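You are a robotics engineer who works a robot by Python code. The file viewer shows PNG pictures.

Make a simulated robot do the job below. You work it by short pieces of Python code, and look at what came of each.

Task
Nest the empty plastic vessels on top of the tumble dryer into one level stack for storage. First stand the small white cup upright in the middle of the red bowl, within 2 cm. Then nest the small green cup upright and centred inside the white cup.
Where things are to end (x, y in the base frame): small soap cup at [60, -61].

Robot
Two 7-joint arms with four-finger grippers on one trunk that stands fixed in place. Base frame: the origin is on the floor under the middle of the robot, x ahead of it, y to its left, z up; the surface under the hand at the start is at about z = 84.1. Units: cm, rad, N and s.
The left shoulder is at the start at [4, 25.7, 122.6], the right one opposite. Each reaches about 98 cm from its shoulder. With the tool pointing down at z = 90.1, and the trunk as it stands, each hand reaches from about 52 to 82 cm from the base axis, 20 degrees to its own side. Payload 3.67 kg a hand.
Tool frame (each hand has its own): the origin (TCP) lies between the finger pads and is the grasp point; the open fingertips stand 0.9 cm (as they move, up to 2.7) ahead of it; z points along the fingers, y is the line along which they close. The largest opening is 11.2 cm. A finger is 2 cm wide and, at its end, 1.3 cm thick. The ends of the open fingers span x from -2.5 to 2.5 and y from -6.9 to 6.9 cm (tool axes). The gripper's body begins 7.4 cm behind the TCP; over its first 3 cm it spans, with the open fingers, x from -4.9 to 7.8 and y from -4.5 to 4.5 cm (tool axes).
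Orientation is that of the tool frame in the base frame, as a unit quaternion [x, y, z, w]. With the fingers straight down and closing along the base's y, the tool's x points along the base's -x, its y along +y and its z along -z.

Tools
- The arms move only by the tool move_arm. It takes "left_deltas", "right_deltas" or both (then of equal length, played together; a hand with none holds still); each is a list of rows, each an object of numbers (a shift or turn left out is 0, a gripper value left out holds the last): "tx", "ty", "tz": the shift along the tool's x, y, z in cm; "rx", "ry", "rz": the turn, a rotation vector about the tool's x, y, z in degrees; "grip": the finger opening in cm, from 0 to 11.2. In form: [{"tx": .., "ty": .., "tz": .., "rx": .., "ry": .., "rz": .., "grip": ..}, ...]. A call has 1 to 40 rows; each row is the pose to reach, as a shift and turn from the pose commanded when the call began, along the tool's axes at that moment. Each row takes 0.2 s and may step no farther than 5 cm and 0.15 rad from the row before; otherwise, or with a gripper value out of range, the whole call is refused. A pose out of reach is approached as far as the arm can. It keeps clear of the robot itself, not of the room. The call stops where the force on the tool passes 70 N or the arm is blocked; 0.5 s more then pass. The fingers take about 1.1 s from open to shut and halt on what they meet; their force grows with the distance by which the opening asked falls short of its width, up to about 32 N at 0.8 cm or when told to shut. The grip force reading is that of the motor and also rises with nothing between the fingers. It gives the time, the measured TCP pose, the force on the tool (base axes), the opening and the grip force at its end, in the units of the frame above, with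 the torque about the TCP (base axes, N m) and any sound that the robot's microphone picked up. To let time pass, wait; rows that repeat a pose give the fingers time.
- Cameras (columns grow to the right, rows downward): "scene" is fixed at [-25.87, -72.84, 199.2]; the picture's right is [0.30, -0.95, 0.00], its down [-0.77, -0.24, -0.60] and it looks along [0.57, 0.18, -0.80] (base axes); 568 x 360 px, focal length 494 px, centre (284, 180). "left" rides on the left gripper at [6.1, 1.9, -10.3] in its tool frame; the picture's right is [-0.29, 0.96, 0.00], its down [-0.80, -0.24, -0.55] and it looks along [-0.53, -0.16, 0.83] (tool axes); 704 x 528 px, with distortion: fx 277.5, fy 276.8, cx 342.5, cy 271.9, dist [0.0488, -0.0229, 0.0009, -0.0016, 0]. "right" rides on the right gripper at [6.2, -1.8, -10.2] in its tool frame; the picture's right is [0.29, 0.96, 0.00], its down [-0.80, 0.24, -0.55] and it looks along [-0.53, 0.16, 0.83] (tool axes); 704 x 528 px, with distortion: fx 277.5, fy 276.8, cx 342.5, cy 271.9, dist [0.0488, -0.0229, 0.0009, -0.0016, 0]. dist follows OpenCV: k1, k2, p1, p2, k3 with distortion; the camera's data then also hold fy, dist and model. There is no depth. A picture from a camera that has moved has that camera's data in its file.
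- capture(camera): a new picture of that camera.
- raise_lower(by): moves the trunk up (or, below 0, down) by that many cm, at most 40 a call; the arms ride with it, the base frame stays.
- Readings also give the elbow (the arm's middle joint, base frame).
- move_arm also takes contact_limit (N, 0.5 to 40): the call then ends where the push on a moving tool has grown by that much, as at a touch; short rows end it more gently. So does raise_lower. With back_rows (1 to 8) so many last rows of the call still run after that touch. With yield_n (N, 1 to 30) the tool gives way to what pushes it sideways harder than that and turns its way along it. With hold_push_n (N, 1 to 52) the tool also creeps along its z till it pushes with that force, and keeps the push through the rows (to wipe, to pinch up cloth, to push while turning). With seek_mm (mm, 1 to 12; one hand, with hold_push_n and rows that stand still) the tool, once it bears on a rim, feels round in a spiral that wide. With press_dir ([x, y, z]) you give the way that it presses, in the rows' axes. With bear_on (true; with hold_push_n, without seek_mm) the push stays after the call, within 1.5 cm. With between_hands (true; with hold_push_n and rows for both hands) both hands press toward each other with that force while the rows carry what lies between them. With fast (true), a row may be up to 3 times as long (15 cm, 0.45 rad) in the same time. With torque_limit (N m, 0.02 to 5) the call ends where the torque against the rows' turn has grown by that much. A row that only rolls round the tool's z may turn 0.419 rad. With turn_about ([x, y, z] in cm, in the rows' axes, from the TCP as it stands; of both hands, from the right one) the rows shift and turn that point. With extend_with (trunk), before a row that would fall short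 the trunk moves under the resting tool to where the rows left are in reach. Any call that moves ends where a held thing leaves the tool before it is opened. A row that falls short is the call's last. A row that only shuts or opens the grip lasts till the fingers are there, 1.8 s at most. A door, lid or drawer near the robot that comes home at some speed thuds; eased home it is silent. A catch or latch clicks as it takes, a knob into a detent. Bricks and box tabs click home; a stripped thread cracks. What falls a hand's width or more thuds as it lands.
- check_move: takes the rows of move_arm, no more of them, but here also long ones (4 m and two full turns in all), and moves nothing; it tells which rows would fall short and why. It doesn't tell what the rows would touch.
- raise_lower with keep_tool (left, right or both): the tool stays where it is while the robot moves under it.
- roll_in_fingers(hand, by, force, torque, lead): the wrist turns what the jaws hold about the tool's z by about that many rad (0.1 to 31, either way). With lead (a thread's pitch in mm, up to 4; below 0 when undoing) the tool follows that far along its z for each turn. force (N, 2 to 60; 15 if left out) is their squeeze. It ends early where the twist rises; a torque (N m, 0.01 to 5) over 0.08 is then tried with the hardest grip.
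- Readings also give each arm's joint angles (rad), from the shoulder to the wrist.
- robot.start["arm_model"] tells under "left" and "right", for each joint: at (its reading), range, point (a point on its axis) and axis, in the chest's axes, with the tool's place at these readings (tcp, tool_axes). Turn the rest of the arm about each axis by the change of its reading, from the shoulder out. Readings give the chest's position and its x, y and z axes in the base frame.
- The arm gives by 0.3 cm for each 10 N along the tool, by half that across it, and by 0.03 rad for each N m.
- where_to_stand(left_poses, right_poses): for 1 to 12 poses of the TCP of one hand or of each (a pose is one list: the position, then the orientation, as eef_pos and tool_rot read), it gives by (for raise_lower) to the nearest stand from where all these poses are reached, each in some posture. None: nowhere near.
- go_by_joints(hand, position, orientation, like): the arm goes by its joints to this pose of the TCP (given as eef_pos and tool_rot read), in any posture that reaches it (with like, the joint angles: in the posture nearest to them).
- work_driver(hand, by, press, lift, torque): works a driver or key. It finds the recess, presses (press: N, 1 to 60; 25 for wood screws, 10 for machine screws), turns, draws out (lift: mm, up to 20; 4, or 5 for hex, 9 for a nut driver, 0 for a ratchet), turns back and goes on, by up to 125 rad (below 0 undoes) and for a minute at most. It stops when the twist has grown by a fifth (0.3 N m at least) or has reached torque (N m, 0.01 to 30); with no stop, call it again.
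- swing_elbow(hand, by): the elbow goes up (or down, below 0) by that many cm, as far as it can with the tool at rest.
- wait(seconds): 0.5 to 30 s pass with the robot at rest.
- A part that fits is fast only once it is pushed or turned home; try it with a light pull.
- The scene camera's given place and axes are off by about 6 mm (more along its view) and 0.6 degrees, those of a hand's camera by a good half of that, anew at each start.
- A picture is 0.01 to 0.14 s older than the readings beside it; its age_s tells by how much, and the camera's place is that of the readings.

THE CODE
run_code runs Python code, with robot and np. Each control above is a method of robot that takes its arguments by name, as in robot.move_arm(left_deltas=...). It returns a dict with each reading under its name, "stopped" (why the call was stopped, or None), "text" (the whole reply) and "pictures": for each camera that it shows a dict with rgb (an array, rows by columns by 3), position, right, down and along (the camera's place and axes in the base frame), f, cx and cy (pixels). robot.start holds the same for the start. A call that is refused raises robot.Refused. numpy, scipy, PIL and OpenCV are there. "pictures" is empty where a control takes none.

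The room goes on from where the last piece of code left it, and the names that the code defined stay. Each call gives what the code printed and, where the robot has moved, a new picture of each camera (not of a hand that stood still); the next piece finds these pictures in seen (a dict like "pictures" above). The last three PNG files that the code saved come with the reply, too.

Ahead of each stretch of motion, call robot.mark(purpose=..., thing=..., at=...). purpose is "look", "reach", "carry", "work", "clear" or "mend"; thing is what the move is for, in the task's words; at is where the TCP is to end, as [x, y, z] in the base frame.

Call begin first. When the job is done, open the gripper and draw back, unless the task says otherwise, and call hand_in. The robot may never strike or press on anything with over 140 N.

Request:
begin()

```text
The code runs in /workdir/runs/start0.
clock: 0.0
left_eef_pos: [50.11, -8.21, 115.4]
left_tool_rot: [-0.001, 1.0, 0.0, 0.0]
left_wrist_force: [0.9, -0.2, -0.1]
left_torque: [-0.01, 0.01, 0.0]
left_opening: 11.2
left_grip_force: 0.1
left_joint angles: [1.854, 0.213, -1.524, 1.538, -1.302, 1.682, -1.794]
left_elbow: [37.55, 30.04, 132.57]
right_eef_pos: [40.62, -56.88, 114.07]
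right_tool_rot: [0.0, 1.0, 0.0, 0.0]
right_wrist_force: [0.1, -0.1, -0.7]
right_torque: [0.03, 0.02, 0.0]
right_opening: 11.19
right_grip_force: 0.1
right_joint angles: [1.443, -0.232, 1.121, 1.885, 1.567, 2.009, 1.518]
right_elbow: [38.71, -20.45, 119.62]
trunk travel left (down, up): [-34.7, 16.6]
chest position: [0.67, -0.14, 122.6]
chest axes: [[1.0, 0.0, -0.0049], [0.0, 1.0, 0.0014], [0.0049, -0.0014, 1.0]]
at 0 s; pictures: scene, right, left
```

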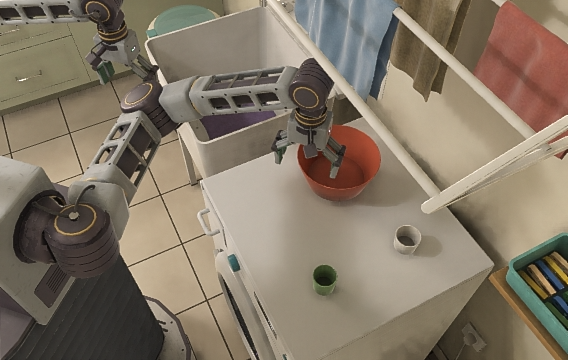

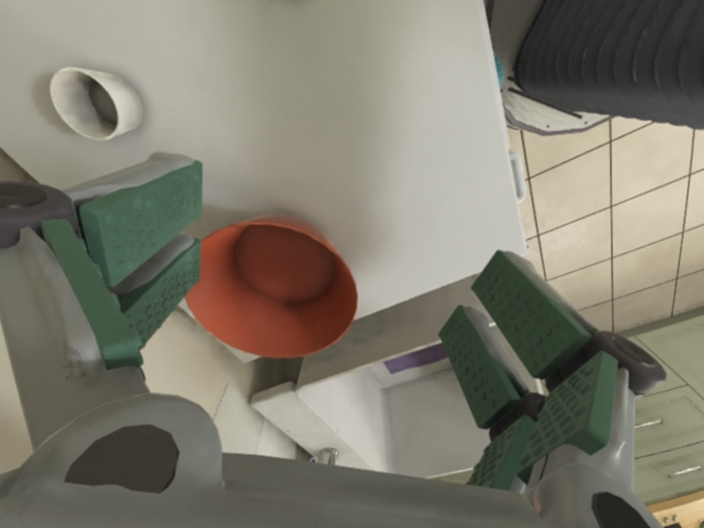

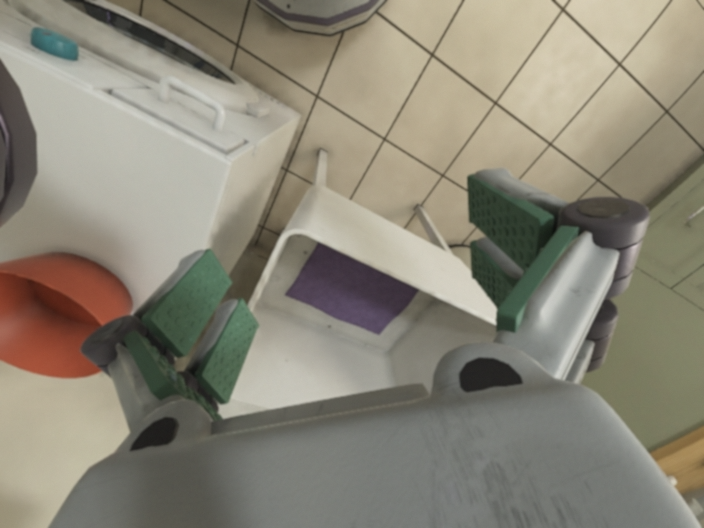

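```python
import cv2, numpy as np
from PIL import Image
print(robot.start.keys())
P=robot.start['pictures']
for k,v in P.items():
    print(k,{a:b for a,b in v.items() if a!='rgb'})
print(robot.start['arm_model'])
def up(img,box,s,name):
    x0,y0,x1,y1=box
    im=cv2.resize(img[y0:y1,x0:x1],None,fx=s,fy=s,interpolation=cv2.INTER_CUBIC)
    Image.fromarray(im).save(name)
up(P['scene']['rgb'],(0,0,568,360),2.5,'s_full.png')
up(P['scene']['rgb'],(270,110,450,310),5,'s_crop.png')
up(P['right']['rgb'],(0,0,400,400),3,'r_crop.png')
```

```text
dict_keys(['stopped', 'text', 'clock', 'left_eef_pos', 'left_tool_rot', 'left_wrist_force', 'left_torque', 'left_opening', 'left_grip_force', 'left_joint angles', 'left_elbow', 'right_eef_pos', 'right_tool_rot', 'right_wrist_force', 'right_torque', 'right_opening', 'right_grip_force', 'right_joint angles', 'right_elbow', 'trunk travel left (down, up)', 'chest position', 'chest axes', 'pictures', 'arm_model'])
scene {'position': array([-25.87, -72.84, 199.2 ]), 'right': array([ 0.3038, -0.9527,  0.    ]), 'down': array([-0.765, -0.244, -0.596]), 'along': array([ 0.5678,  0.1811, -0.803 ]), 'f': 494.5, 'cx': 284.0, 'cy': 180.0, 'age_s': 0.097}
right {'position': array([ 34.51, -58.72, 124.26]), 'right': array([-2.881e-01,  9.576e-01, -2.000e-04]), 'down': array([0.7972, 0.2399, 0.554 ]), 'along': array([ 0.5305,  0.1594, -0.8326]), 'f': 277.5, 'cx': 342.5, 'cy': 271.9, 'fy': 276.8, 'dist': array([ 0.0488, -0.0229,  0.0009, -0.0016,  0.    ]), 'model': 'radial', 'age_s': 0.105}
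left {'position': array([ 43.95,  -6.48, 125.66]), 'right': array([2.879e-01, 9.577e-01, 6.000e-04]), 'down': array([ 0.7965, -0.2398,  0.555 ]), 'along': array([ 0.5317, -0.1594, -0.8318]), 'f': 277.5, 'cx': 342.5, 'cy': 271.9, 'fy': 276.8, 'dist': array([ 0.0488, -0.0229,  0.0009, -0.0016,  0.    ]), 'model': 'radial', 'age_s': 0.112}
{'left': {'at': [1.85267, 0.21276, -1.52437, 1.53694, -1.30167, 1.6818, -1.79507], 'range': [[-1.15192, 2.96706], [-0.40143, 2.56563], [-2.56563, 2.56563], [0.03491, 2.51327], [-2.86234, 2.86234], [-2.00713, 2.00713], [-3.00197, 3.00197]], 'point': [[3.4, 18.27, 0.08], [3.4, 25.82, 0.07], [13.29, 28.05, 2.99], [36.97, 30.1, 10.12], [42.8, 18.5, 12.47], [48.8, -7.81, 15.59], [48.85, -7.82, 10.09]], 'axis': [[0.0, -1.0, 0.0014], [-0.2829, 0.0013, 0.9592], [-0.9375, -0.2115, -0.2762], [0.292, -0.0467, -0.9553], [-0.2208, 0.9685, -0.1148], [0.9747, 0.2233, 0.0087], [-0.0094, 0.002, 1.0]], 'slides': [False, False, False, False, False, False, False], 'tcp': [49.01, -7.85, -6.56], 'tool_axes': [[-1.0, -0.0009, -0.0094], [-0.0009, 1.0, -0.002], [0.0094, -0.002, -1.0]]}, 'right': {'at': [1.44269, -0.23248, 1.1198, 1.88513, 1.56731, 2.00887, 1.51756], 'range': [[-1.15192, 2.96706], [-0.40143, 2.56563], [-2.56563, 2.56563], [0.03491, 2.51327], [-2.86234, 2.86234], [-2.00713, 2.00713], [-3.00197, 3.00197]], 'point': [[3.4, -17.94, 0.13], [3.4, -25.49, 0.14], [13.58, -23.06, -1.12], [38.18, -20.23, -2.75], [40.75, -31.95, 2.72], [39.34, -56.49, 14.28], [39.39, -56.5, 8.78]], 'axis': [[0.0, -1.0, 0.0014], [-0.123, -0.0013, -0.9924], [0.9657, 0.2302, -0.12], [-0.0111, -0.4253, -0.905], [-0.0519, -0.9036, 0.4253], [0.9985, -0.0532, 0.0089], [0.0088, -0.0017, -1.0]], 'slides': [False, False, False, False, False, False, False], 'tcp': [39.53, -56.53, -7.87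], 'tool_axes': [[-1.0, 0.0, -0.0088], [0.0, 1.0, -0.0017], [0.0088, -0.0017, -1.0]]}}
at 0 s; pictures: s_full.png, s_crop.png, r_crop.png
```

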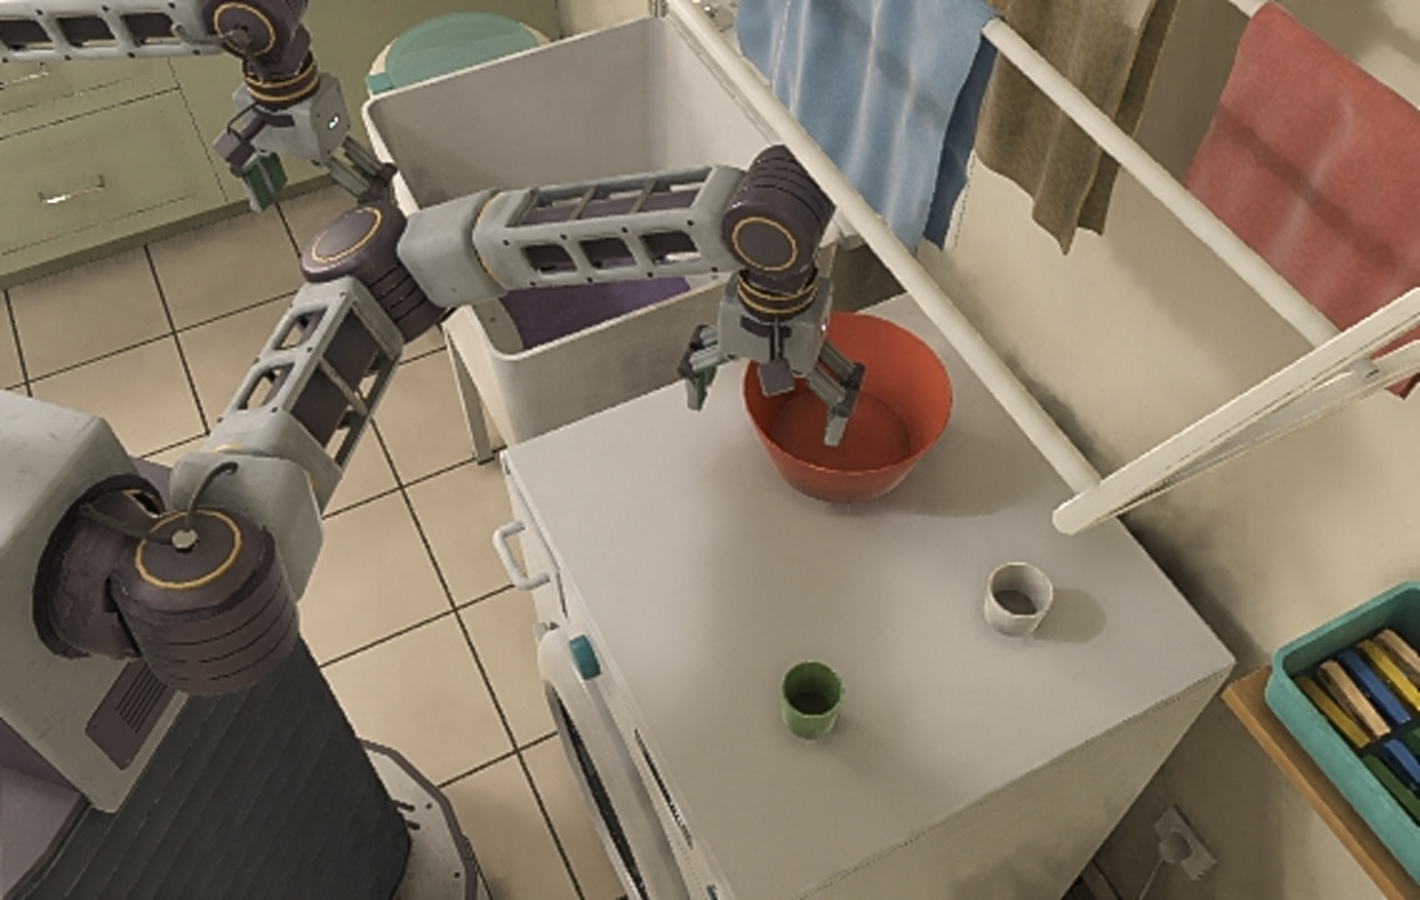

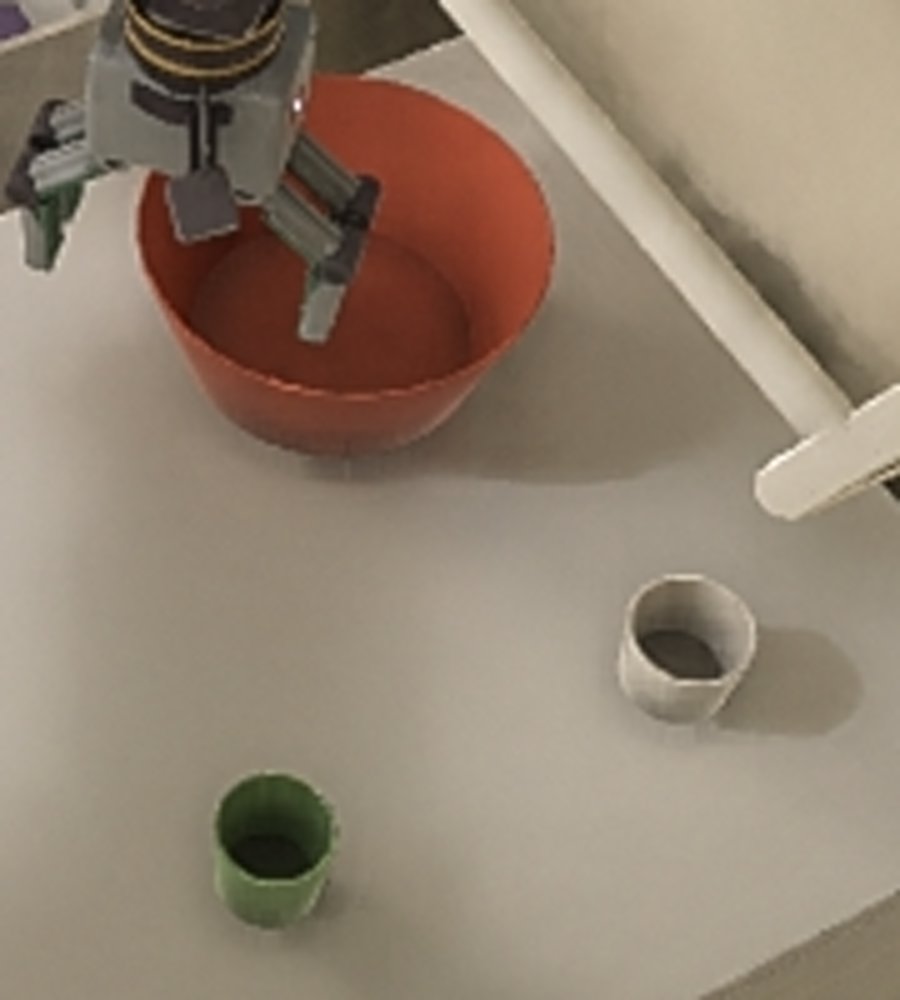

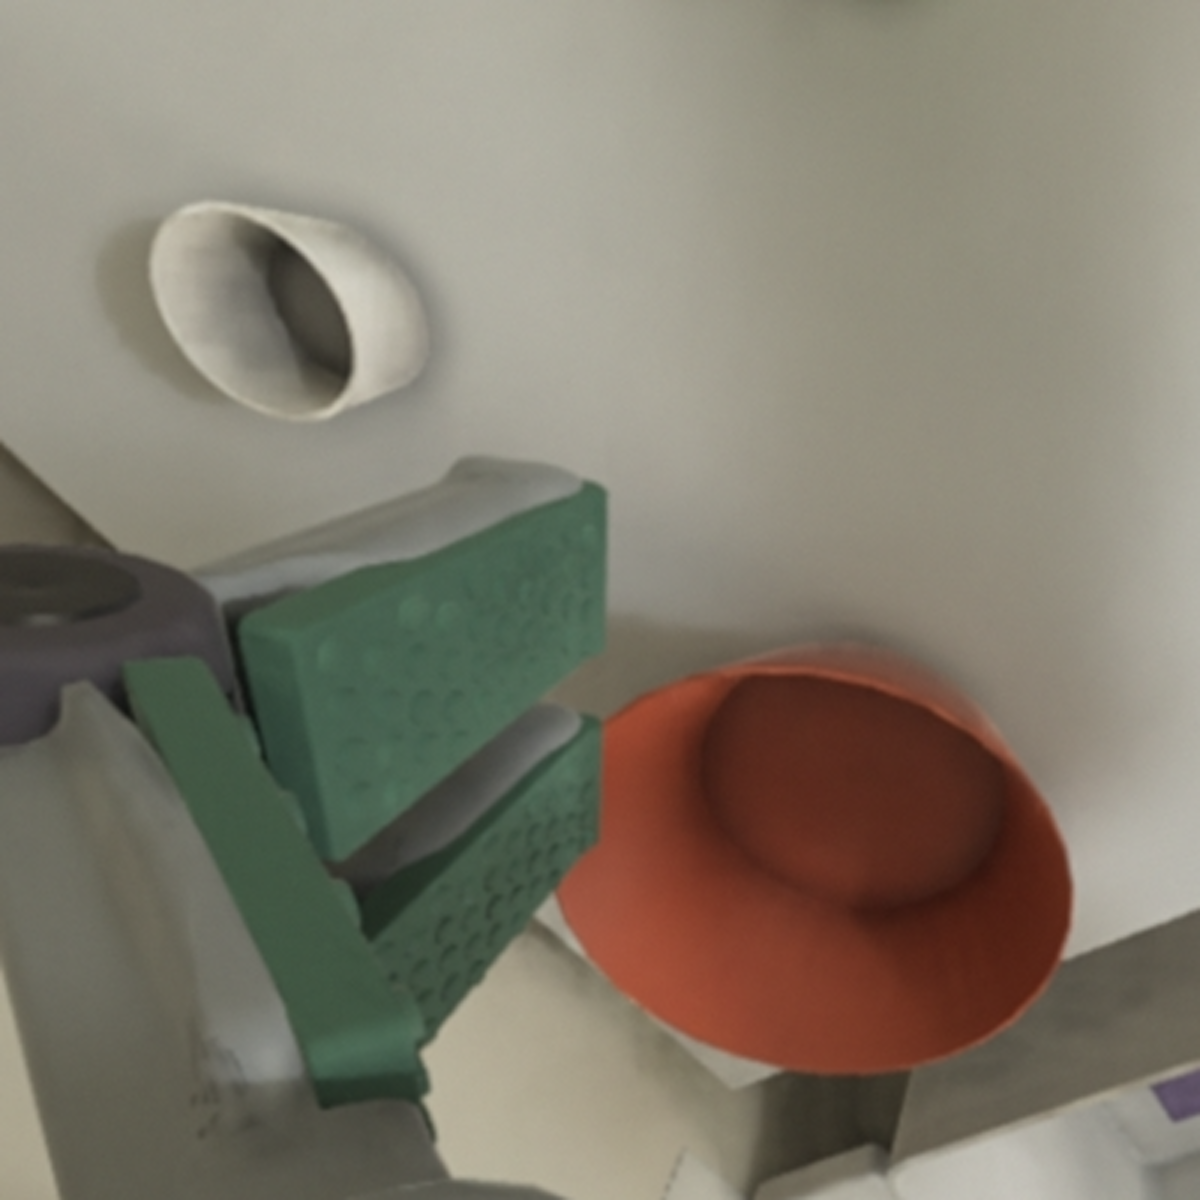

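```python
from scipy.spatial.transform import Rotation as Rot
from scipy.optimize import least_squares
def proj(c,X):
    X=np.atleast_2d(np.array(X,float))-c['position']
    x=X@c['right']/(X@c['along']); y=X@c['down']/(X@c['along'])
    if 'dist' in c:
        k1,k2,p1,p2,k3=c['dist']; r2=x*x+y*y; g=1+k1*r2+k2*r2*r2
        x,y=x*g+2*p1*x*y+p2*(r2+2*x*x), y*g+p1*(r2+2*y*y)+2*p2*x*y
    return np.stack([c['f']*x+c['cx'],c.get('fy',c['f'])*y+c['cy']],1)
def ray(c,uv):
    uv=np.atleast_2d(np.array(uv,float))
    K=np.array([[c['f'],0,c['cx']],[0,c.get('fy',c['f']),c['cy']],[0,0,1]])
    n=cv2.undistortPointsIter(uv.reshape(-1,1,2),K,np.array(c.get('dist',np.zeros(5))),None,None,(3,50,1e-8)).reshape(-1,2)
    d=n[:,:1]*c['right']+n[:,1:]*c['down']+c['along']
    return d/np.linalg.norm(d,axis=1,keepdims=True)
def onz(c,uv,z):
    d=ray(c,uv); t=(z-c['position'][2])/d[:,2]
    return c['position']+d*t[:,None]
def avg(cam,n=6):
    L=[robot.capture(camera=cam)['pictures'][cam] for i in range(n)]
    c=dict(L[-1]); c['rgb']=np.mean([l['rgb'].astype(float) for l in L],0).round().astype(np.uint8)
    return c
S0=avg('scene');R0=avg('right');L0=avg('left')
np.set_printoptions(precision=2,suppress=True)
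print('dryer corners',onz(S0,np.array([[505,452],[1234,660],[908,293],[770,900]])/2.5,84.1))
print('from right',onz(R0,[[735/3,1087/3],[527,254],[0,443/3],[484,0]],84.1))
print('from left',onz(L0,[[228,157]],84.1))
up(S0['rgb'],(385,218,430,263),20,'a.png')
up(S0['rgb'],(302,257,347,302),20,'b.png')
up(R0['rgb'],(40,55,160,155),9,'c.png')
print(robot.capture(camera='scene')['text'])
```

```text
dryer corners [[  48.03  -24.35   84.1 ]
 [  46.25 -106.46   84.1 ]
 [  87.06  -63.42   84.1 ]
 [   8.45  -67.64   84.1 ]]
from right [[ 89.05 -64.58  84.1 ]
 [ 47.94 -23.01  84.1 ]
 [ 54.15 -99.8   84.1 ]
 [ 23.32 -46.72  84.1 ]]
from left [[ 47.42 -24.15  84.1 ]]
taken
at 0 s; pictures: a.png, b.png, c.png
```

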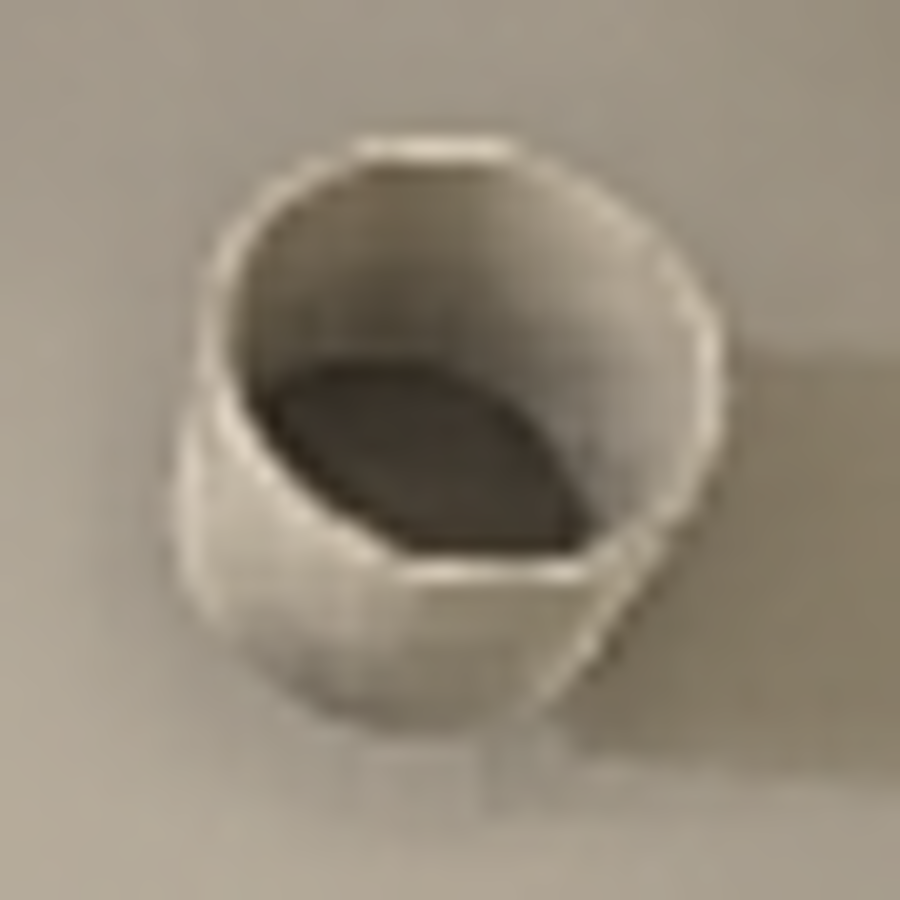

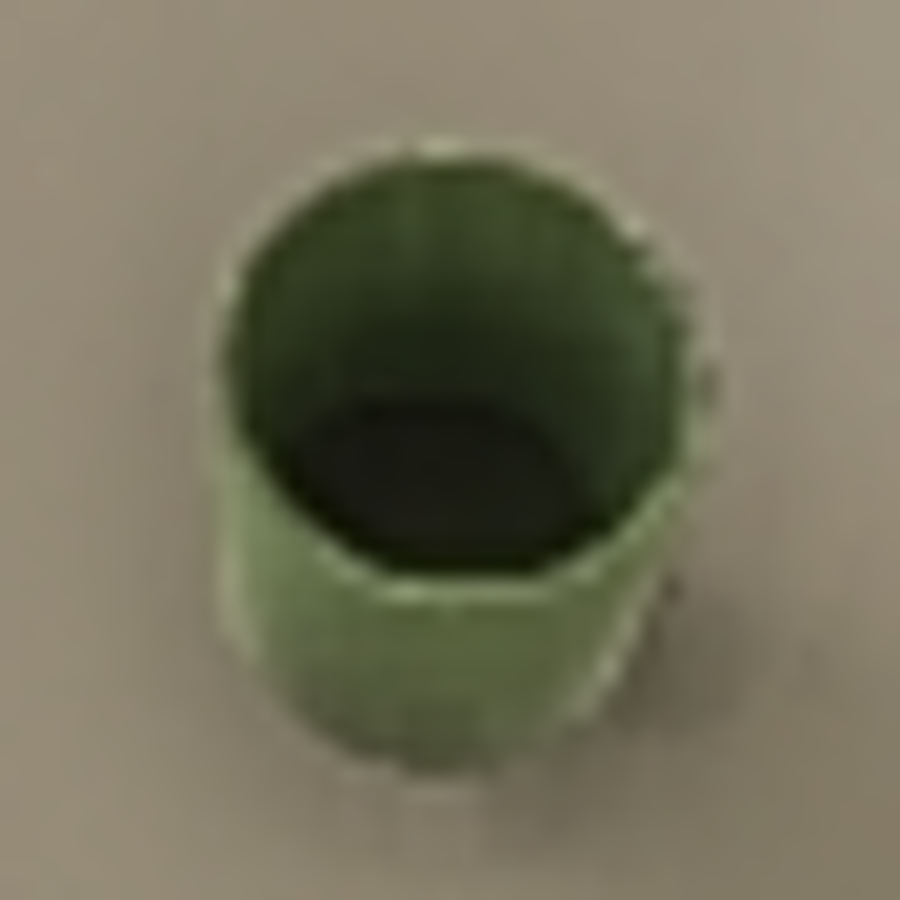

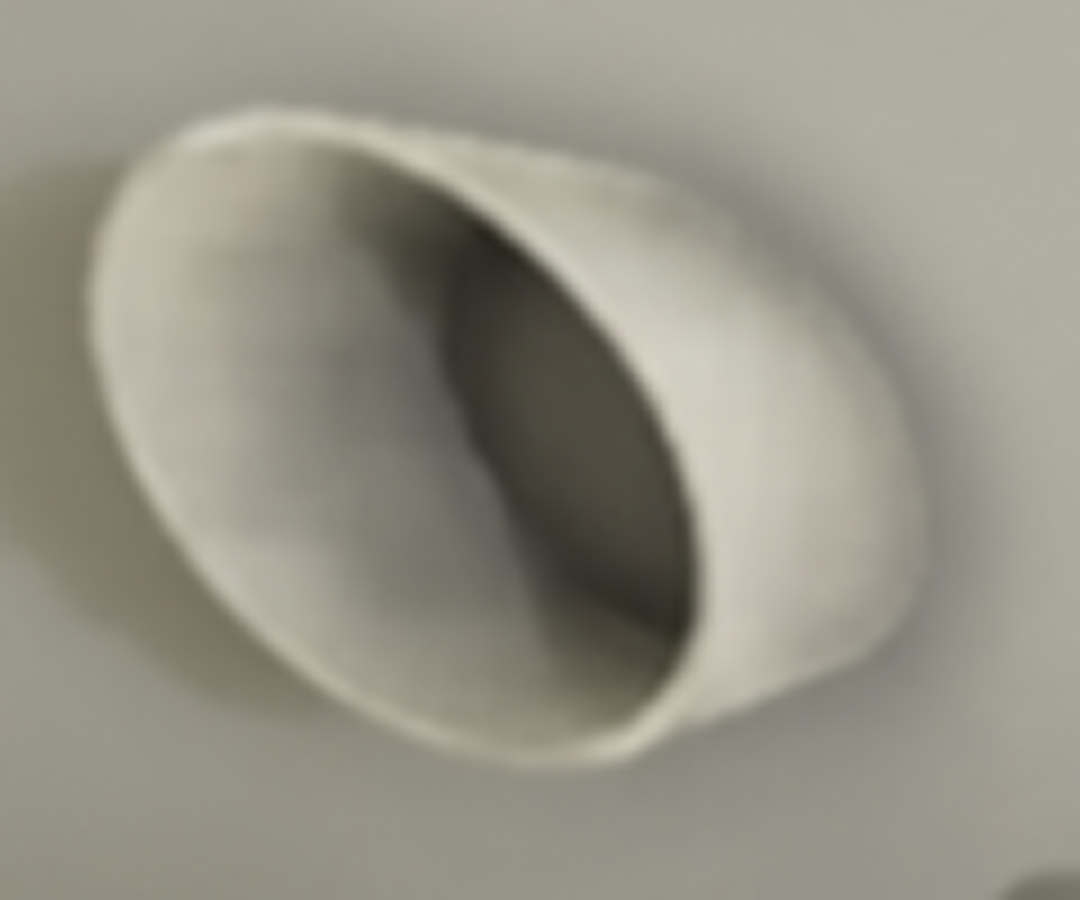

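```python
def cp(pts,x0,y0,s): return np.array(pts,float)/s+[x0,y0]
def circ(c,uv,z):
    X=onz(c,uv,z)[:,:2]
    f=lambda p:np.linalg.norm(X-p[:2],axis=1)-p[2]
    r=least_squares(f,[*X.mean(0),3]); return r.x,np.std(r.fun)
wS=cp([[435,148],[560,172],[650,240],[705,330],[710,420],[660,510],[570,568],[480,572],[400,560],[300,500],[230,410],[213,320],[250,225],[330,168]],385,218,20)
wR=cp([[270,120],[370,138],[470,195],[570,280],[650,385],[700,500],[707,610],[680,700],[620,748],[540,758],[440,738],[330,685],[230,605],[150,500],[100,380],[95,280],[125,190],[190,138]],40,55,9)
gS=cp([[440,148],[560,175],[640,240],[700,340],[690,460],[620,550],[520,590],[400,588],[310,540],[240,450],[215,350],[245,250],[330,175]],302,257,20)
bS=cp([[360,76],[440,96],[510,148],[548,205],[553,260],[530,320],[480,365],[420,390],[350,397],[280,387],[210,350],[160,295],[138,230],[148,175]],270,110,5)
bR=cp([[610,715],[680,680],[770,668],[860,680],[940,712],[1010,765],[1060,835],[1073,895],[1055,965],[1000,1030],[930,1063],[850,1073],[760,1062],[680,1030],[610,975],[565,910]],0,0,3)
for z in [88,89,90,91,92]:
    print(z,'white S',circ(S0,wS,z),'R',circ(R0,wR,z),'green',circ(S0,gS,z))
for z in [92,93,94,95,96,97]:
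    print(z,'bowl S',circ(S0,bS,z),'R',circ(R0,bR,z))
wSb=cp([[180,560],[215,630],[280,695],[350,725],[440,735],[530,712]],385,218,20)
wRb=cp([[690,185],[780,255],[860,340],[915,450],[928,540],[910,610],[870,652]],40,55,9)
gSb=cp([[225,610],[260,690],[330,750],[430,775],[530,755],[600,700]],302,257,20)
print('bases',circ(S0,wSb,84.1),circ(R0,wRb,84.1),circ(S0,gSb,84.1))
bRb=cp([[735,685],[703,740],[705,800],[750,865],[820,903],[890,912],[960,885],[1000,830],[1003,775]],0,0,3)
bSb=cp([[370,236],[430,260],[465,305],[468,345],[195,300],[215,265],[260,240]],270,110,5)
print('bowl floor',circ(R0,bRb,84.4),circ(S0,bSb,84.4))
```

```text
88 white S (array([ 45.38, -83.79,   3.19]), np.float64(0.03543464978708617)) R (array([ 44.66, -85.18,   3.4 ]), np.float64(0.026256087665700527)) green (array([ 28.07, -66.16,   2.98]), np.float64(0.034632039416596455))
89 white S (array([ 44.74, -83.69,   3.16]), np.float64(0.03511599286454131)) R (array([ 44.38, -84.45,   3.3 ]), np.float64(0.02553198155247011)) green (array([ 27.58, -66.22,   2.95]), np.float64(0.034320600213208874))
90 white S (array([ 44.1 , -83.59,   3.13]), np.float64(0.03479733594199737)) R (array([ 44.1 , -83.72,   3.21]), np.float64(0.024807875439241046)) green (array([ 27.1 , -66.28,   2.93]), np.float64(0.03400916100982106))
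91 white S (array([ 43.46, -83.49,   3.1 ]), np.float64(0.03447867901945088)) R (array([ 43.82, -82.99,   3.12]), np.float64(0.024083769326011428)) green (array([ 26.61, -66.34,   2.9 ]), np.float64(0.033697721806433406))
92 white S (array([ 42.82, -83.39,   3.07]), np.float64(0.034160022096905086)) R (array([ 43.54, -82.26,   3.02]), np.float64(0.02335966321278107)) green (array([ 26.13, -66.4 ,   2.87]), np.float64(0.033386282603047684))
92 bowl S (array([ 62.74, -60.77,  11.63]), np.float64(0.06717747916237915)) R (array([ 63.14, -60.95,  12.64]), np.float64(0.09743057437462935))
93 bowl S (array([ 61.92, -60.88,  11.52]), np.float64(0.06655082357317821)) R (array([ 62.25, -60.88,  12.25]), np.float64(0.09441040777901001))
94 bowl S (array([ 61.09, -61.  ,  11.42]), np.float64(0.0659241679839766)) R (array([ 61.36, -60.81,  11.85]), np.float64(0.09139024118339455))
95 bowl S (array([ 60.26, -61.11,  11.31]), np.float64(0.0652975123947743)) R (array([ 60.47, -60.74,  11.46]), np.float64(0.08837007458777632))
96 bowl S (array([ 59.44, -61.22,  11.2 ]), np.float64(0.06467085680557694)) R (array([ 59.59, -60.67,  11.07]), np.float64(0.08534990799215825))
97 bowl S (array([ 58.61, -61.33,  11.09]), np.float64(0.06404420121637254)) R (array([ 58.7 , -60.61,  10.68]), np.float64(0.08232974139654162))
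bases (array([ 44.79, -83.75,   2.87]), np.float64(0.01655814864278553)) (array([ 44.38, -84.41,   3.01]), np.float64(0.03579840625694639)) (array([ 27.05, -66.3 ,   2.59]), np.float64(0.010905625410325536))
bowl floor (array([ 61.35, -60.78,   8.51]), np.float64(0.09307679749976955)) (array([ 60.9 , -61.01,   8.19]), np.float64(0.17503770335486363))
at 0 s; pictures: none, as the robot has not moved
```

```python
up(S0['rgb'],(255,0,405,130),8,'a.png')
up(S0['rgb'],(388,0,568,230),5,'b.png')
up(R0['rgb'],(100,300,500,528),3,'c.png')
for z in [110,120,130,140,150,160,170]:
    print(z,onz(S0,np.array([[678,5],[1085,480],[1065,520],[1415,305],[995,30],[1335,335],[1240,0]])/2.5,z)[:,:2].round(1).tolist())
```

```text
110 [[100.7, -28.3], [44.1, -85.3], [39.3, -84.2], [75.2, -113.4], [107.5, -66.3], [68.7, -106.0], [122.8, -93.9]]
120 [[86.6, -33.3], [36.3, -83.9], [32.0, -82.9], [63.9, -108.9], [92.5, -67.0], [58.1, -102.3], [106.1, -91.6]]
130 [[72.4, -38.3], [28.4, -82.5], [24.7, -81.6], [52.6, -104.3], [77.6, -67.7], [47.5, -98.6], [89.4, -89.2]]
140 [[58.2, -43.3], [20.6, -81.1], [17.4, -80.4], [41.2, -99.8], [62.6, -68.5], [36.9, -94.8], [72.8, -86.8]]
150 [[44.0, -48.3], [12.7, -79.7], [10.1, -79.1], [29.9, -95.2], [47.7, -69.2], [26.3, -91.1], [56.1, -84.5]]
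160 [[29.8, -53.3], [4.9, -78.3], [2.8, -77.8], [18.6, -90.7], [32.7, -69.9], [15.7, -87.4], [39.4, -82.1]]
170 [[15.6, -58.3], [-3.0, -76.9], [-4.5, -76.5], [7.2, -86.1], [17.8, -70.7], [5.1, -83.7], [22.8, -79.7]]
at 0 s; pictures: a.png, b.png, c.png
```

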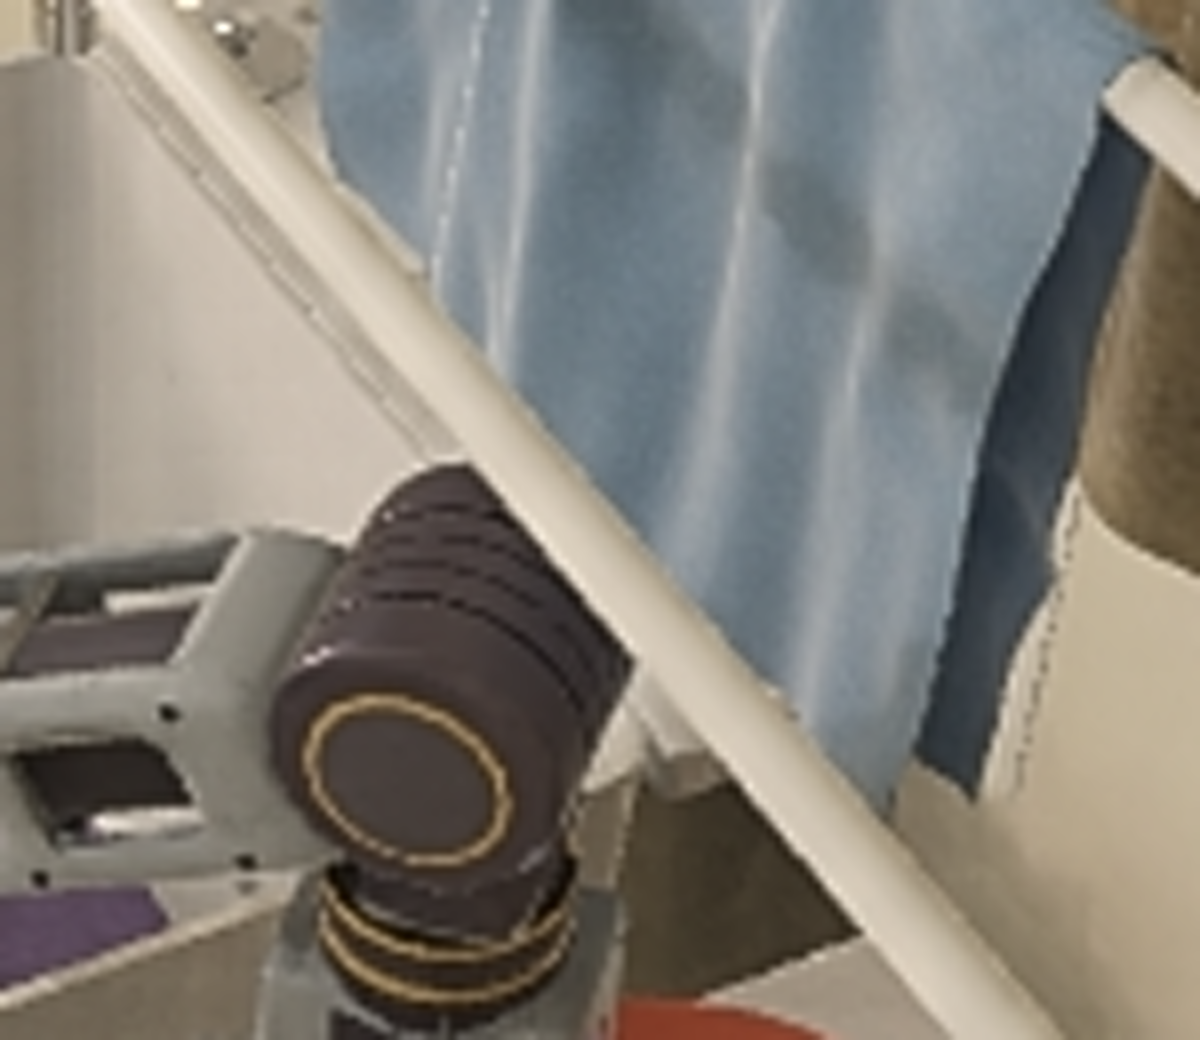

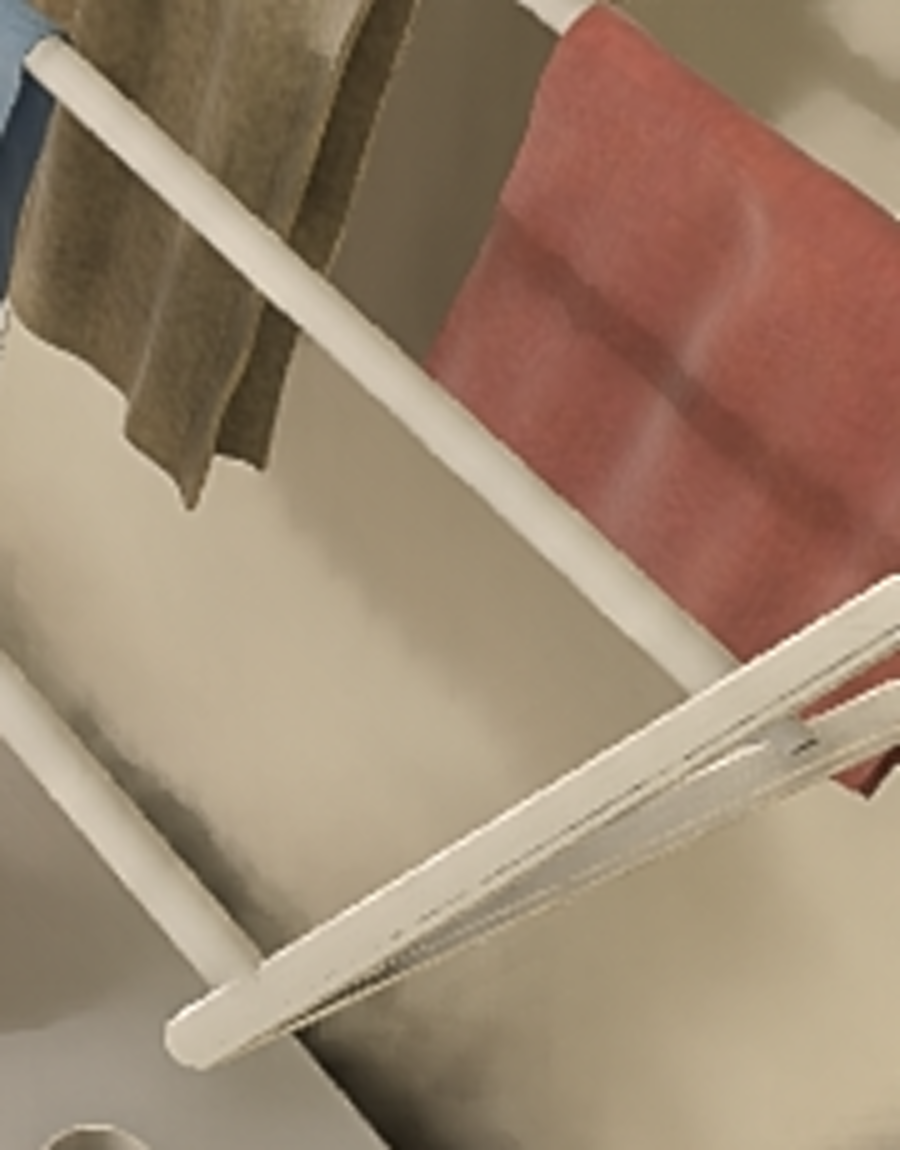

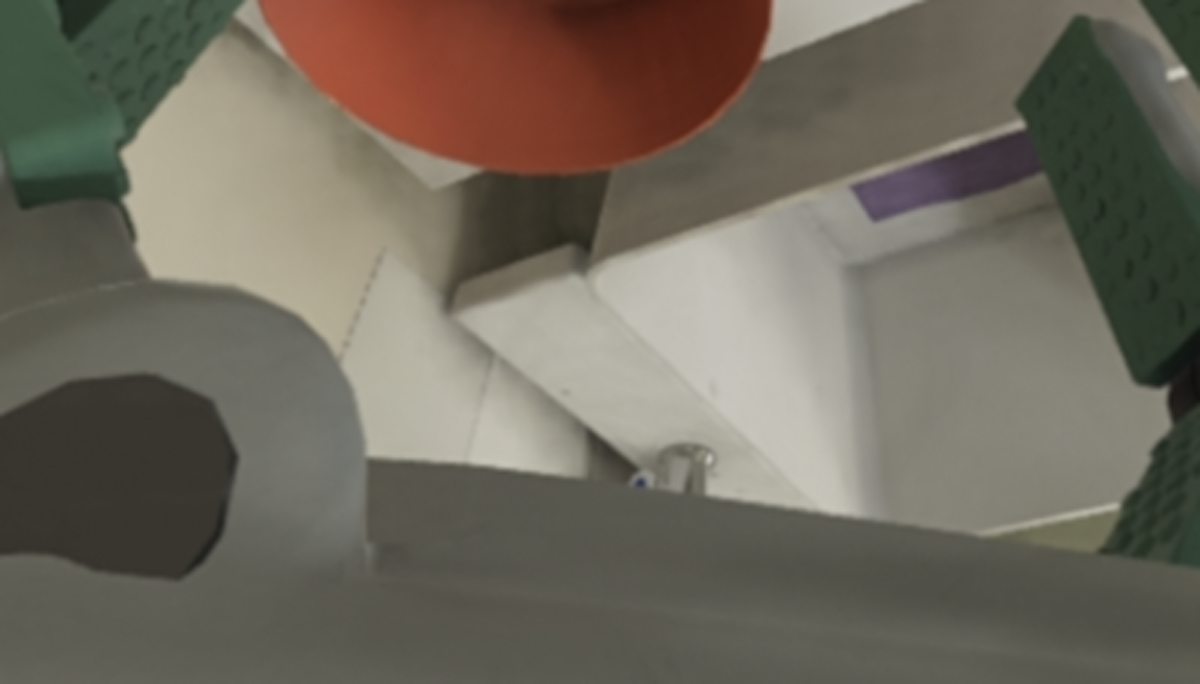

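```python
S0=avg('scene',16)
g=S0['rgb'][0:260,360:568].astype(float)
g=np.clip((g-70)*1.9,0,255).astype(np.uint8)
up(g,(0,0,208,260),4.5,'a.png')
def tri(obs):
    A=np.zeros((3,3));b=np.zeros(3)
    for c,uv in obs:
        d=ray(c,uv)[0];M=np.eye(3)-np.outer(d,d);A+=M;b+=M@c['position']
    X=np.linalg.solve(A,b); return X,[ (proj(c,X)[0]-uv).round(1) for c,uv in obs]
# vertical tile edge on wall
a=onz(S0,cp([[1078,515],[1020,790]],255,0,8),100); print(a)
b=onz(R0,cp([[383,252],[343,355]],100,300,3),100); print(b)
d1=(a.mean(0)-S0['position'])[:2]; d2=(b.mean(0)-R0['position'])[:2]
t=np.linalg.solve(np.array([d1,-d2]).T,(R0['position']-S0['position'])[:2]); print('tile edge',S0['position'][:2]+t[0]*d1)
print('ledge corner',tri([(S0,cp([668,757],255,0,8)),(R0,cp([585,272],100,300,3))]))
up(L0['rgb'],(0,0,704,528),2,'b.png')
```

```text
[[ 95.45 -67.7  100.  ]
 [ 80.22 -68.42 100.  ]]
[[ 72.8  -64.06 100.  ]
 [ 82.26 -65.35 100.  ]]
tile edge [ 98.41 -67.61]
ledge corner (array([ 92.28, -53.13,  86.53]), [array([-2. , -0.7]), array([-2.9, -1. ])])
at 0 s; pictures: a.png, b.png
```

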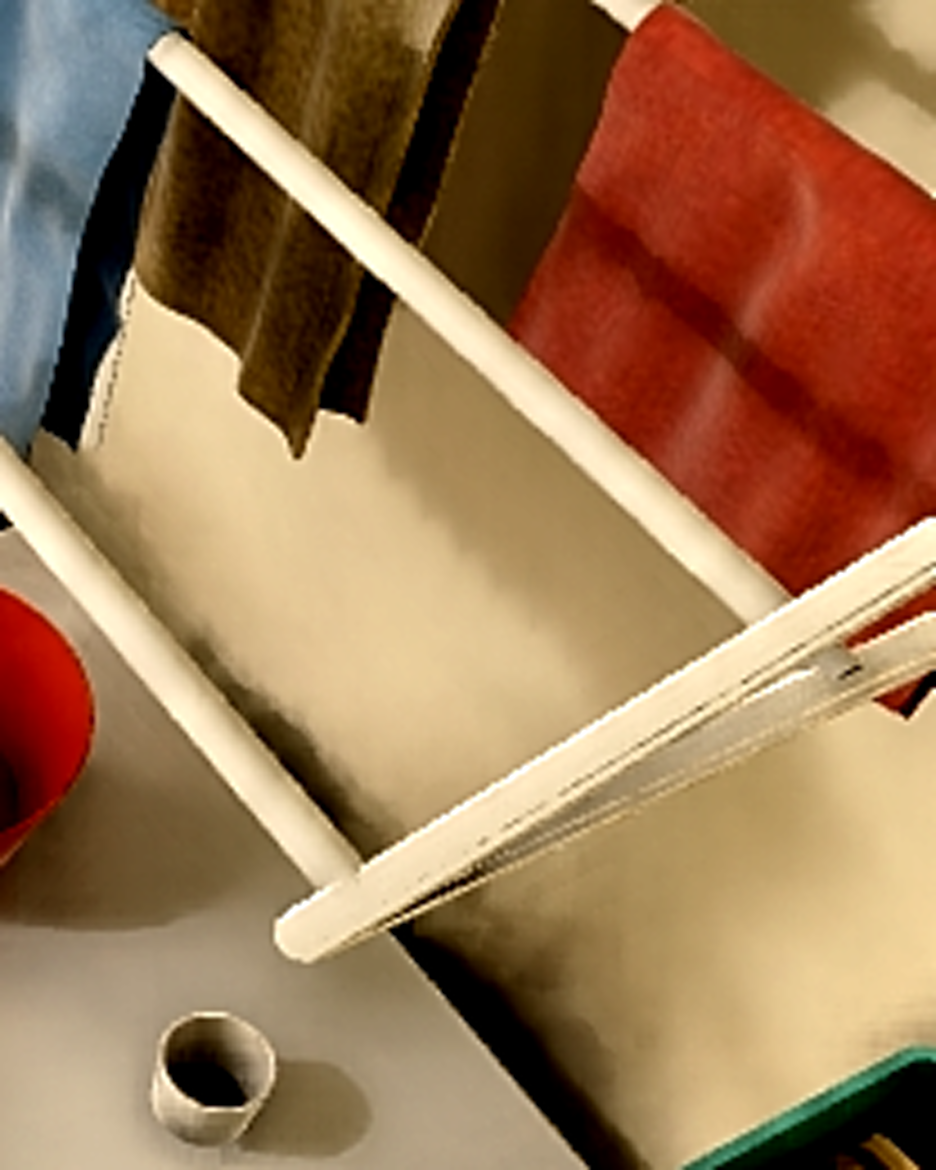

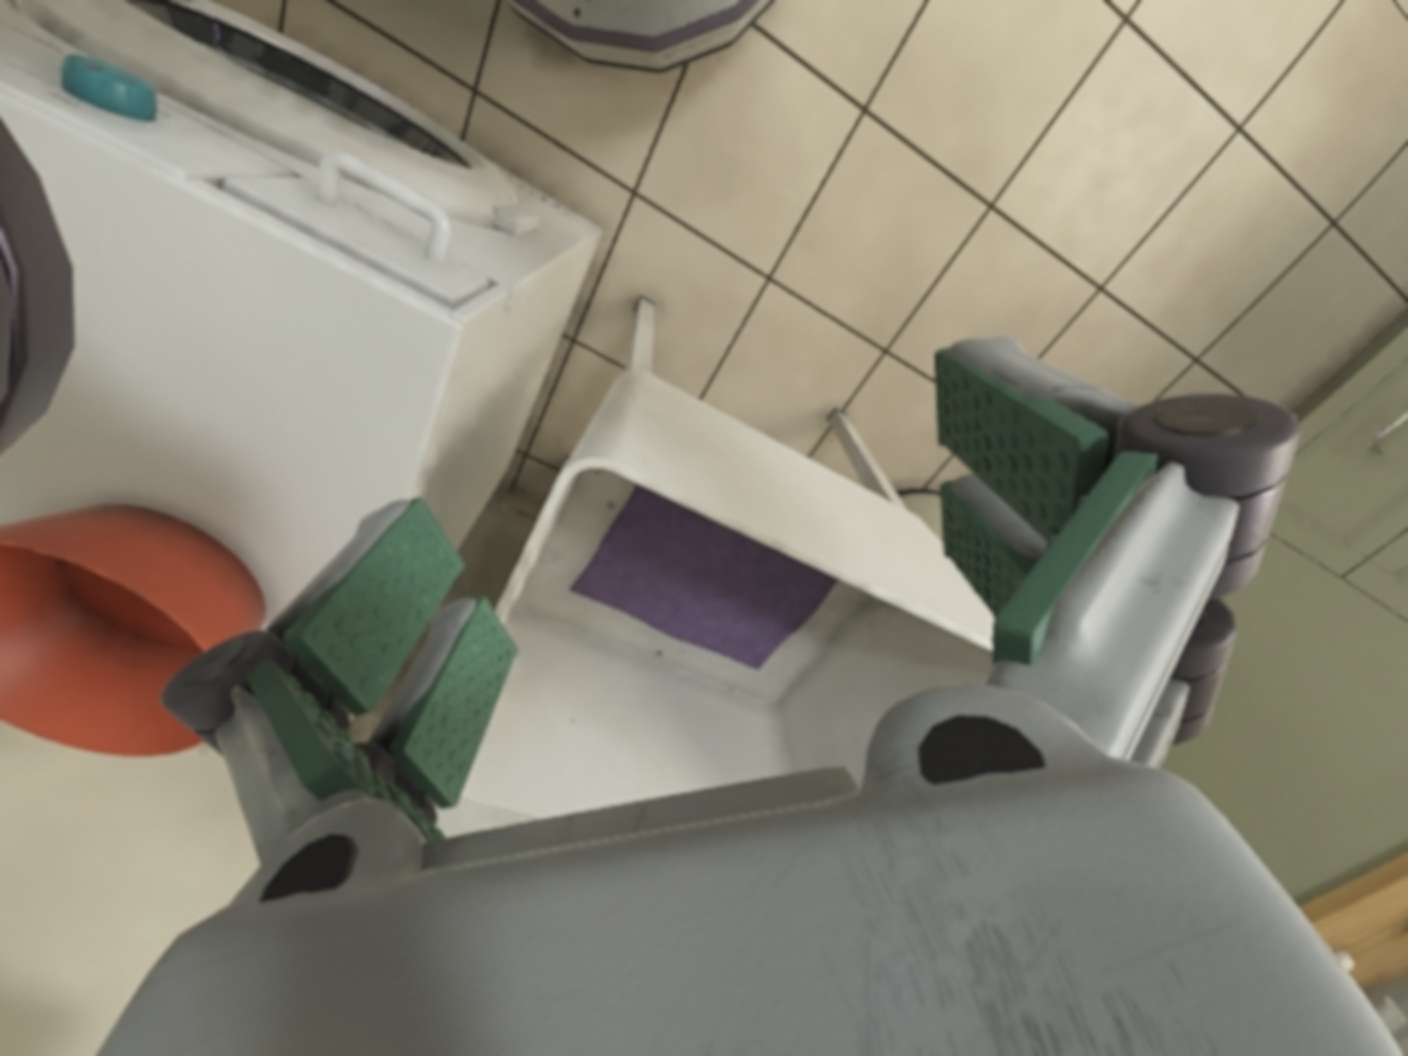

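```python
n=np.array([0.71,-0.704,0])
def slope(p):
    d=ray(S0,cp(p,360,0,4.5))[0]; return d[2]/(d@n)
m1,m2,m3,ms,mb,mw,mw2,m3s=[slope(p) for p in [(150,620),(480,345),(620,5),(740,345),(907,718),(385,470),(560,630),(850,40)]]
print(m1,m2,m3,ms,mb,mw,mw2,m3s)
D=84
for z in [145,150,155,160,165]:
    h=z-199.2; d2=h/m2; d3=h/m3
    print(z,'wall dists',D-h/m1,D-d2,D-d3,'light slopes',(ms*(d3-1.5)-h)/(d3-1.5-d2),(mw*D-mb*d3)/(D-d3),(m3s*D-h)/(D-d3))
    d=ray(S0,[376,99])[0]; print('   blue towel bottom',S0['position']+d*(d2+1)/(d@n))
    d=ray(S0,cp((298,458),360,0,4.5))[0]; print('   brown',S0['position']+d*d3/(d@n))
    d=ray(S0,cp((907,718),360,0,4.5))[0]; print('   red',S0['position']+d*d3/(d@n))
Rd=Rot.from_quat([0,1,0,0])
def ori(yaw): return Rot.from_euler('z',yaw,degrees=True)*Rd
def row(p0,R0_,p,R,g=None):
    t=R0_.inv().apply(np.array(p,float)-p0); r=np.degrees((R0_.inv()*R).as_rotvec())
    d=dict(tx=t[0],ty=t[1],tz=t[2],rx=r[0],ry=r[1],rz=r[2]); d={k:float(v) for k,v in d.items()}
    if g is not None:d['grip']=float(g)
    return d
p0=np.array(robot.start['right_eef_pos']);Rr=Rot.from_quat(robot.start['right_tool_rot'])
for yaw in [0,-30,-60]:
    W=[([44.2,-83.8,98],yaw),([44.2,-83.8,89],yaw),([44.2,-83.8,102],yaw),([60.3,-60.9,102],yaw),([60.3,-60.9,89],yaw),([60.3,-60.9,101],yaw),([27.1,-66.3,99],yaw),([27.1,-66.3,91],yaw)]
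    print(yaw,robot.check_move(right_deltas=[row(p0,Rr,p,ori(y)) for p,y in W])['text'])
```

```text
-1.4942573426460335 -0.9967327228687701 -0.7405441773752378 -0.8651045426248889 -0.9871138842428869 -1.1446335154821272 -1.1350499218482601 -0.678941310178875
145 wall dists 47.727800792316984 29.62233309246338 10.81057841531505 light slopes -0.4516494380192821 -2.211067729797651 -0.26187960960671763
   blue towel bottom [ 56.93 -68.   121.29]
   brown [ 70.53 -79.58 111.18]
   red [  45.6  -104.73  126.95]
150 wall dists 51.07394463066412 34.638723028582994 17.562370074418837 light slopes -0.44797640734307825 -1.7405229610376678 -0.445900526058961
   blue towel bottom [ 49.43 -68.44 128.35]
   brown [ 61.63 -78.96 119.3 ]
   red [  39.   -101.79  133.62]
155 wall dists 54.42008846901126 39.65511296470261 24.31416173352261 light slopes -0.443382315150568 -1.5313090396881737 -0.5277200257056348
   blue towel bottom [ 41.93 -68.88 135.41]
   brown [ 52.74 -78.34 127.42]
   red [ 32.41 -98.84 140.28]
160 wall dists 57.76623230735841 44.671502900822226 31.06595339262639 light slopes -0.4374710426844923 -1.4130351124398222 -0.5739746606089282
   blue towel bottom [ 34.43 -69.32 142.46]
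   brown [ 43.85 -77.72 135.54]
   red [ 25.82 -95.9  146.95]
165 wall dists 61.112376145705554 49.68789283694184 37.81774505173017 light slopes -0.429581315786497 -1.336993259811072 -0.6037131516909675
   blue towel bottom [ 26.93 -69.75 149.52]
   brown [ 34.96 -77.1  143.66]
   red [ 19.22 -92.96 153.61]
0 every row is in reach
-30 every row is in reach
-60 right hand would fall short: row 4, 5, 6 (row 4: joint 7 at its end (1 is at the shoulder); short by 4.6 cm and 0.0 rad; another posture of the arm reaches the last pose; with extend_with the robot looks for a place from which the rows are in reach)
at 0 s; pictures: scene
```

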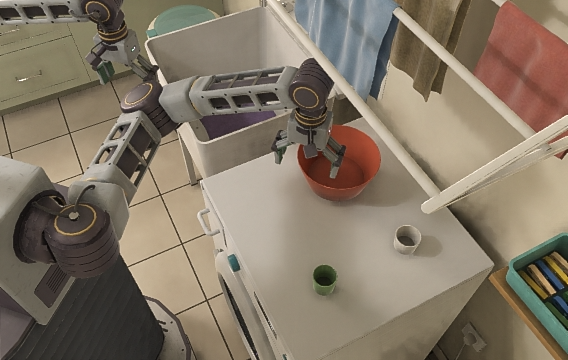

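```python
def toolcam(c,p,q):
    R=Rot.from_quat(q).inv(); t=dict(c)
    t['position']=R.apply(c['position']-np.array(p))
    for k in ['right','down','along']: t[k]=R.apply(c[k])
    return t
def ony(c,uv,y):
    d=ray(c,uv); t=(y-c['position'][1])/d[:,1]
    return c['position']+d*t[:,None]
T0=toolcam(R0,robot.start['right_eef_pos'],robot.start['right_tool_rot'])
print(T0['position'])
print('near pad',ony(T0,cp([[607,490],[605,652],[297,640],[332,862],[601,720],[598,842]],0,0,3),-5.6))
print('far pad',ony(T0,[[498,250],[471,286],[570,345],[537,378],[458,306],[438,334],[482,428]],5.6))
def onx(c,uv,x):
    d=ray(c,uv); t=(x-c['position'][0])/d[:,0]
    return c['position']+d*t[:,None]
print('prox pad',onx(T0,cp([[200,660],[305,1050]],0,0,3),2.4),onx(T0,[[600,352],[587,447],[665,372]],2.4))
h=150-199.2; d2=h/m2
for uv in [(366,102),(297,22),(309,35),(354,88)]:
    d=ray(S0,uv)[0]; print('blue front hem',S0['position']+d*(d2-1.5)/(d@n))
```

```text
[  6.11  -1.84 -10.19]
near pad [[ 2.74 -5.6  -0.56]
 [ 0.78 -5.6  -0.54]
 [ 2.86 -5.6  -5.16]
 [ 1.11 -5.6  -5.22]
 [-0.14 -5.6  -0.62]
 [-2.12 -5.6  -0.63]]
far pad [[ 2.7   5.6  -0.49]
 [ 0.78  5.6  -0.4 ]
 [ 2.32  5.6  -5.01]
 [ 0.94  5.6  -5.07]
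 [-0.36  5.6  -0.46]
 [-2.28  5.6  -0.42]
 [-1.95  5.6  -5.07]]
prox pad [[ 2.4  -6.37 -4.96]
 [ 2.4  -4.02 -7.64]] [[ 2.4   6.4  -5.11]
 [ 2.4   3.59 -7.83]
 [ 2.4   8.43 -5.3 ]]
blue front hem [ 47.62 -66.71 128.68]
blue front hem [ 68.13 -46.02 128.99]
blue front hem [ 64.14 -50.05 129.17]
blue front hem [ 50.79 -63.51 128.75]
at 0 s; pictures: none, as the robot has not moved
```

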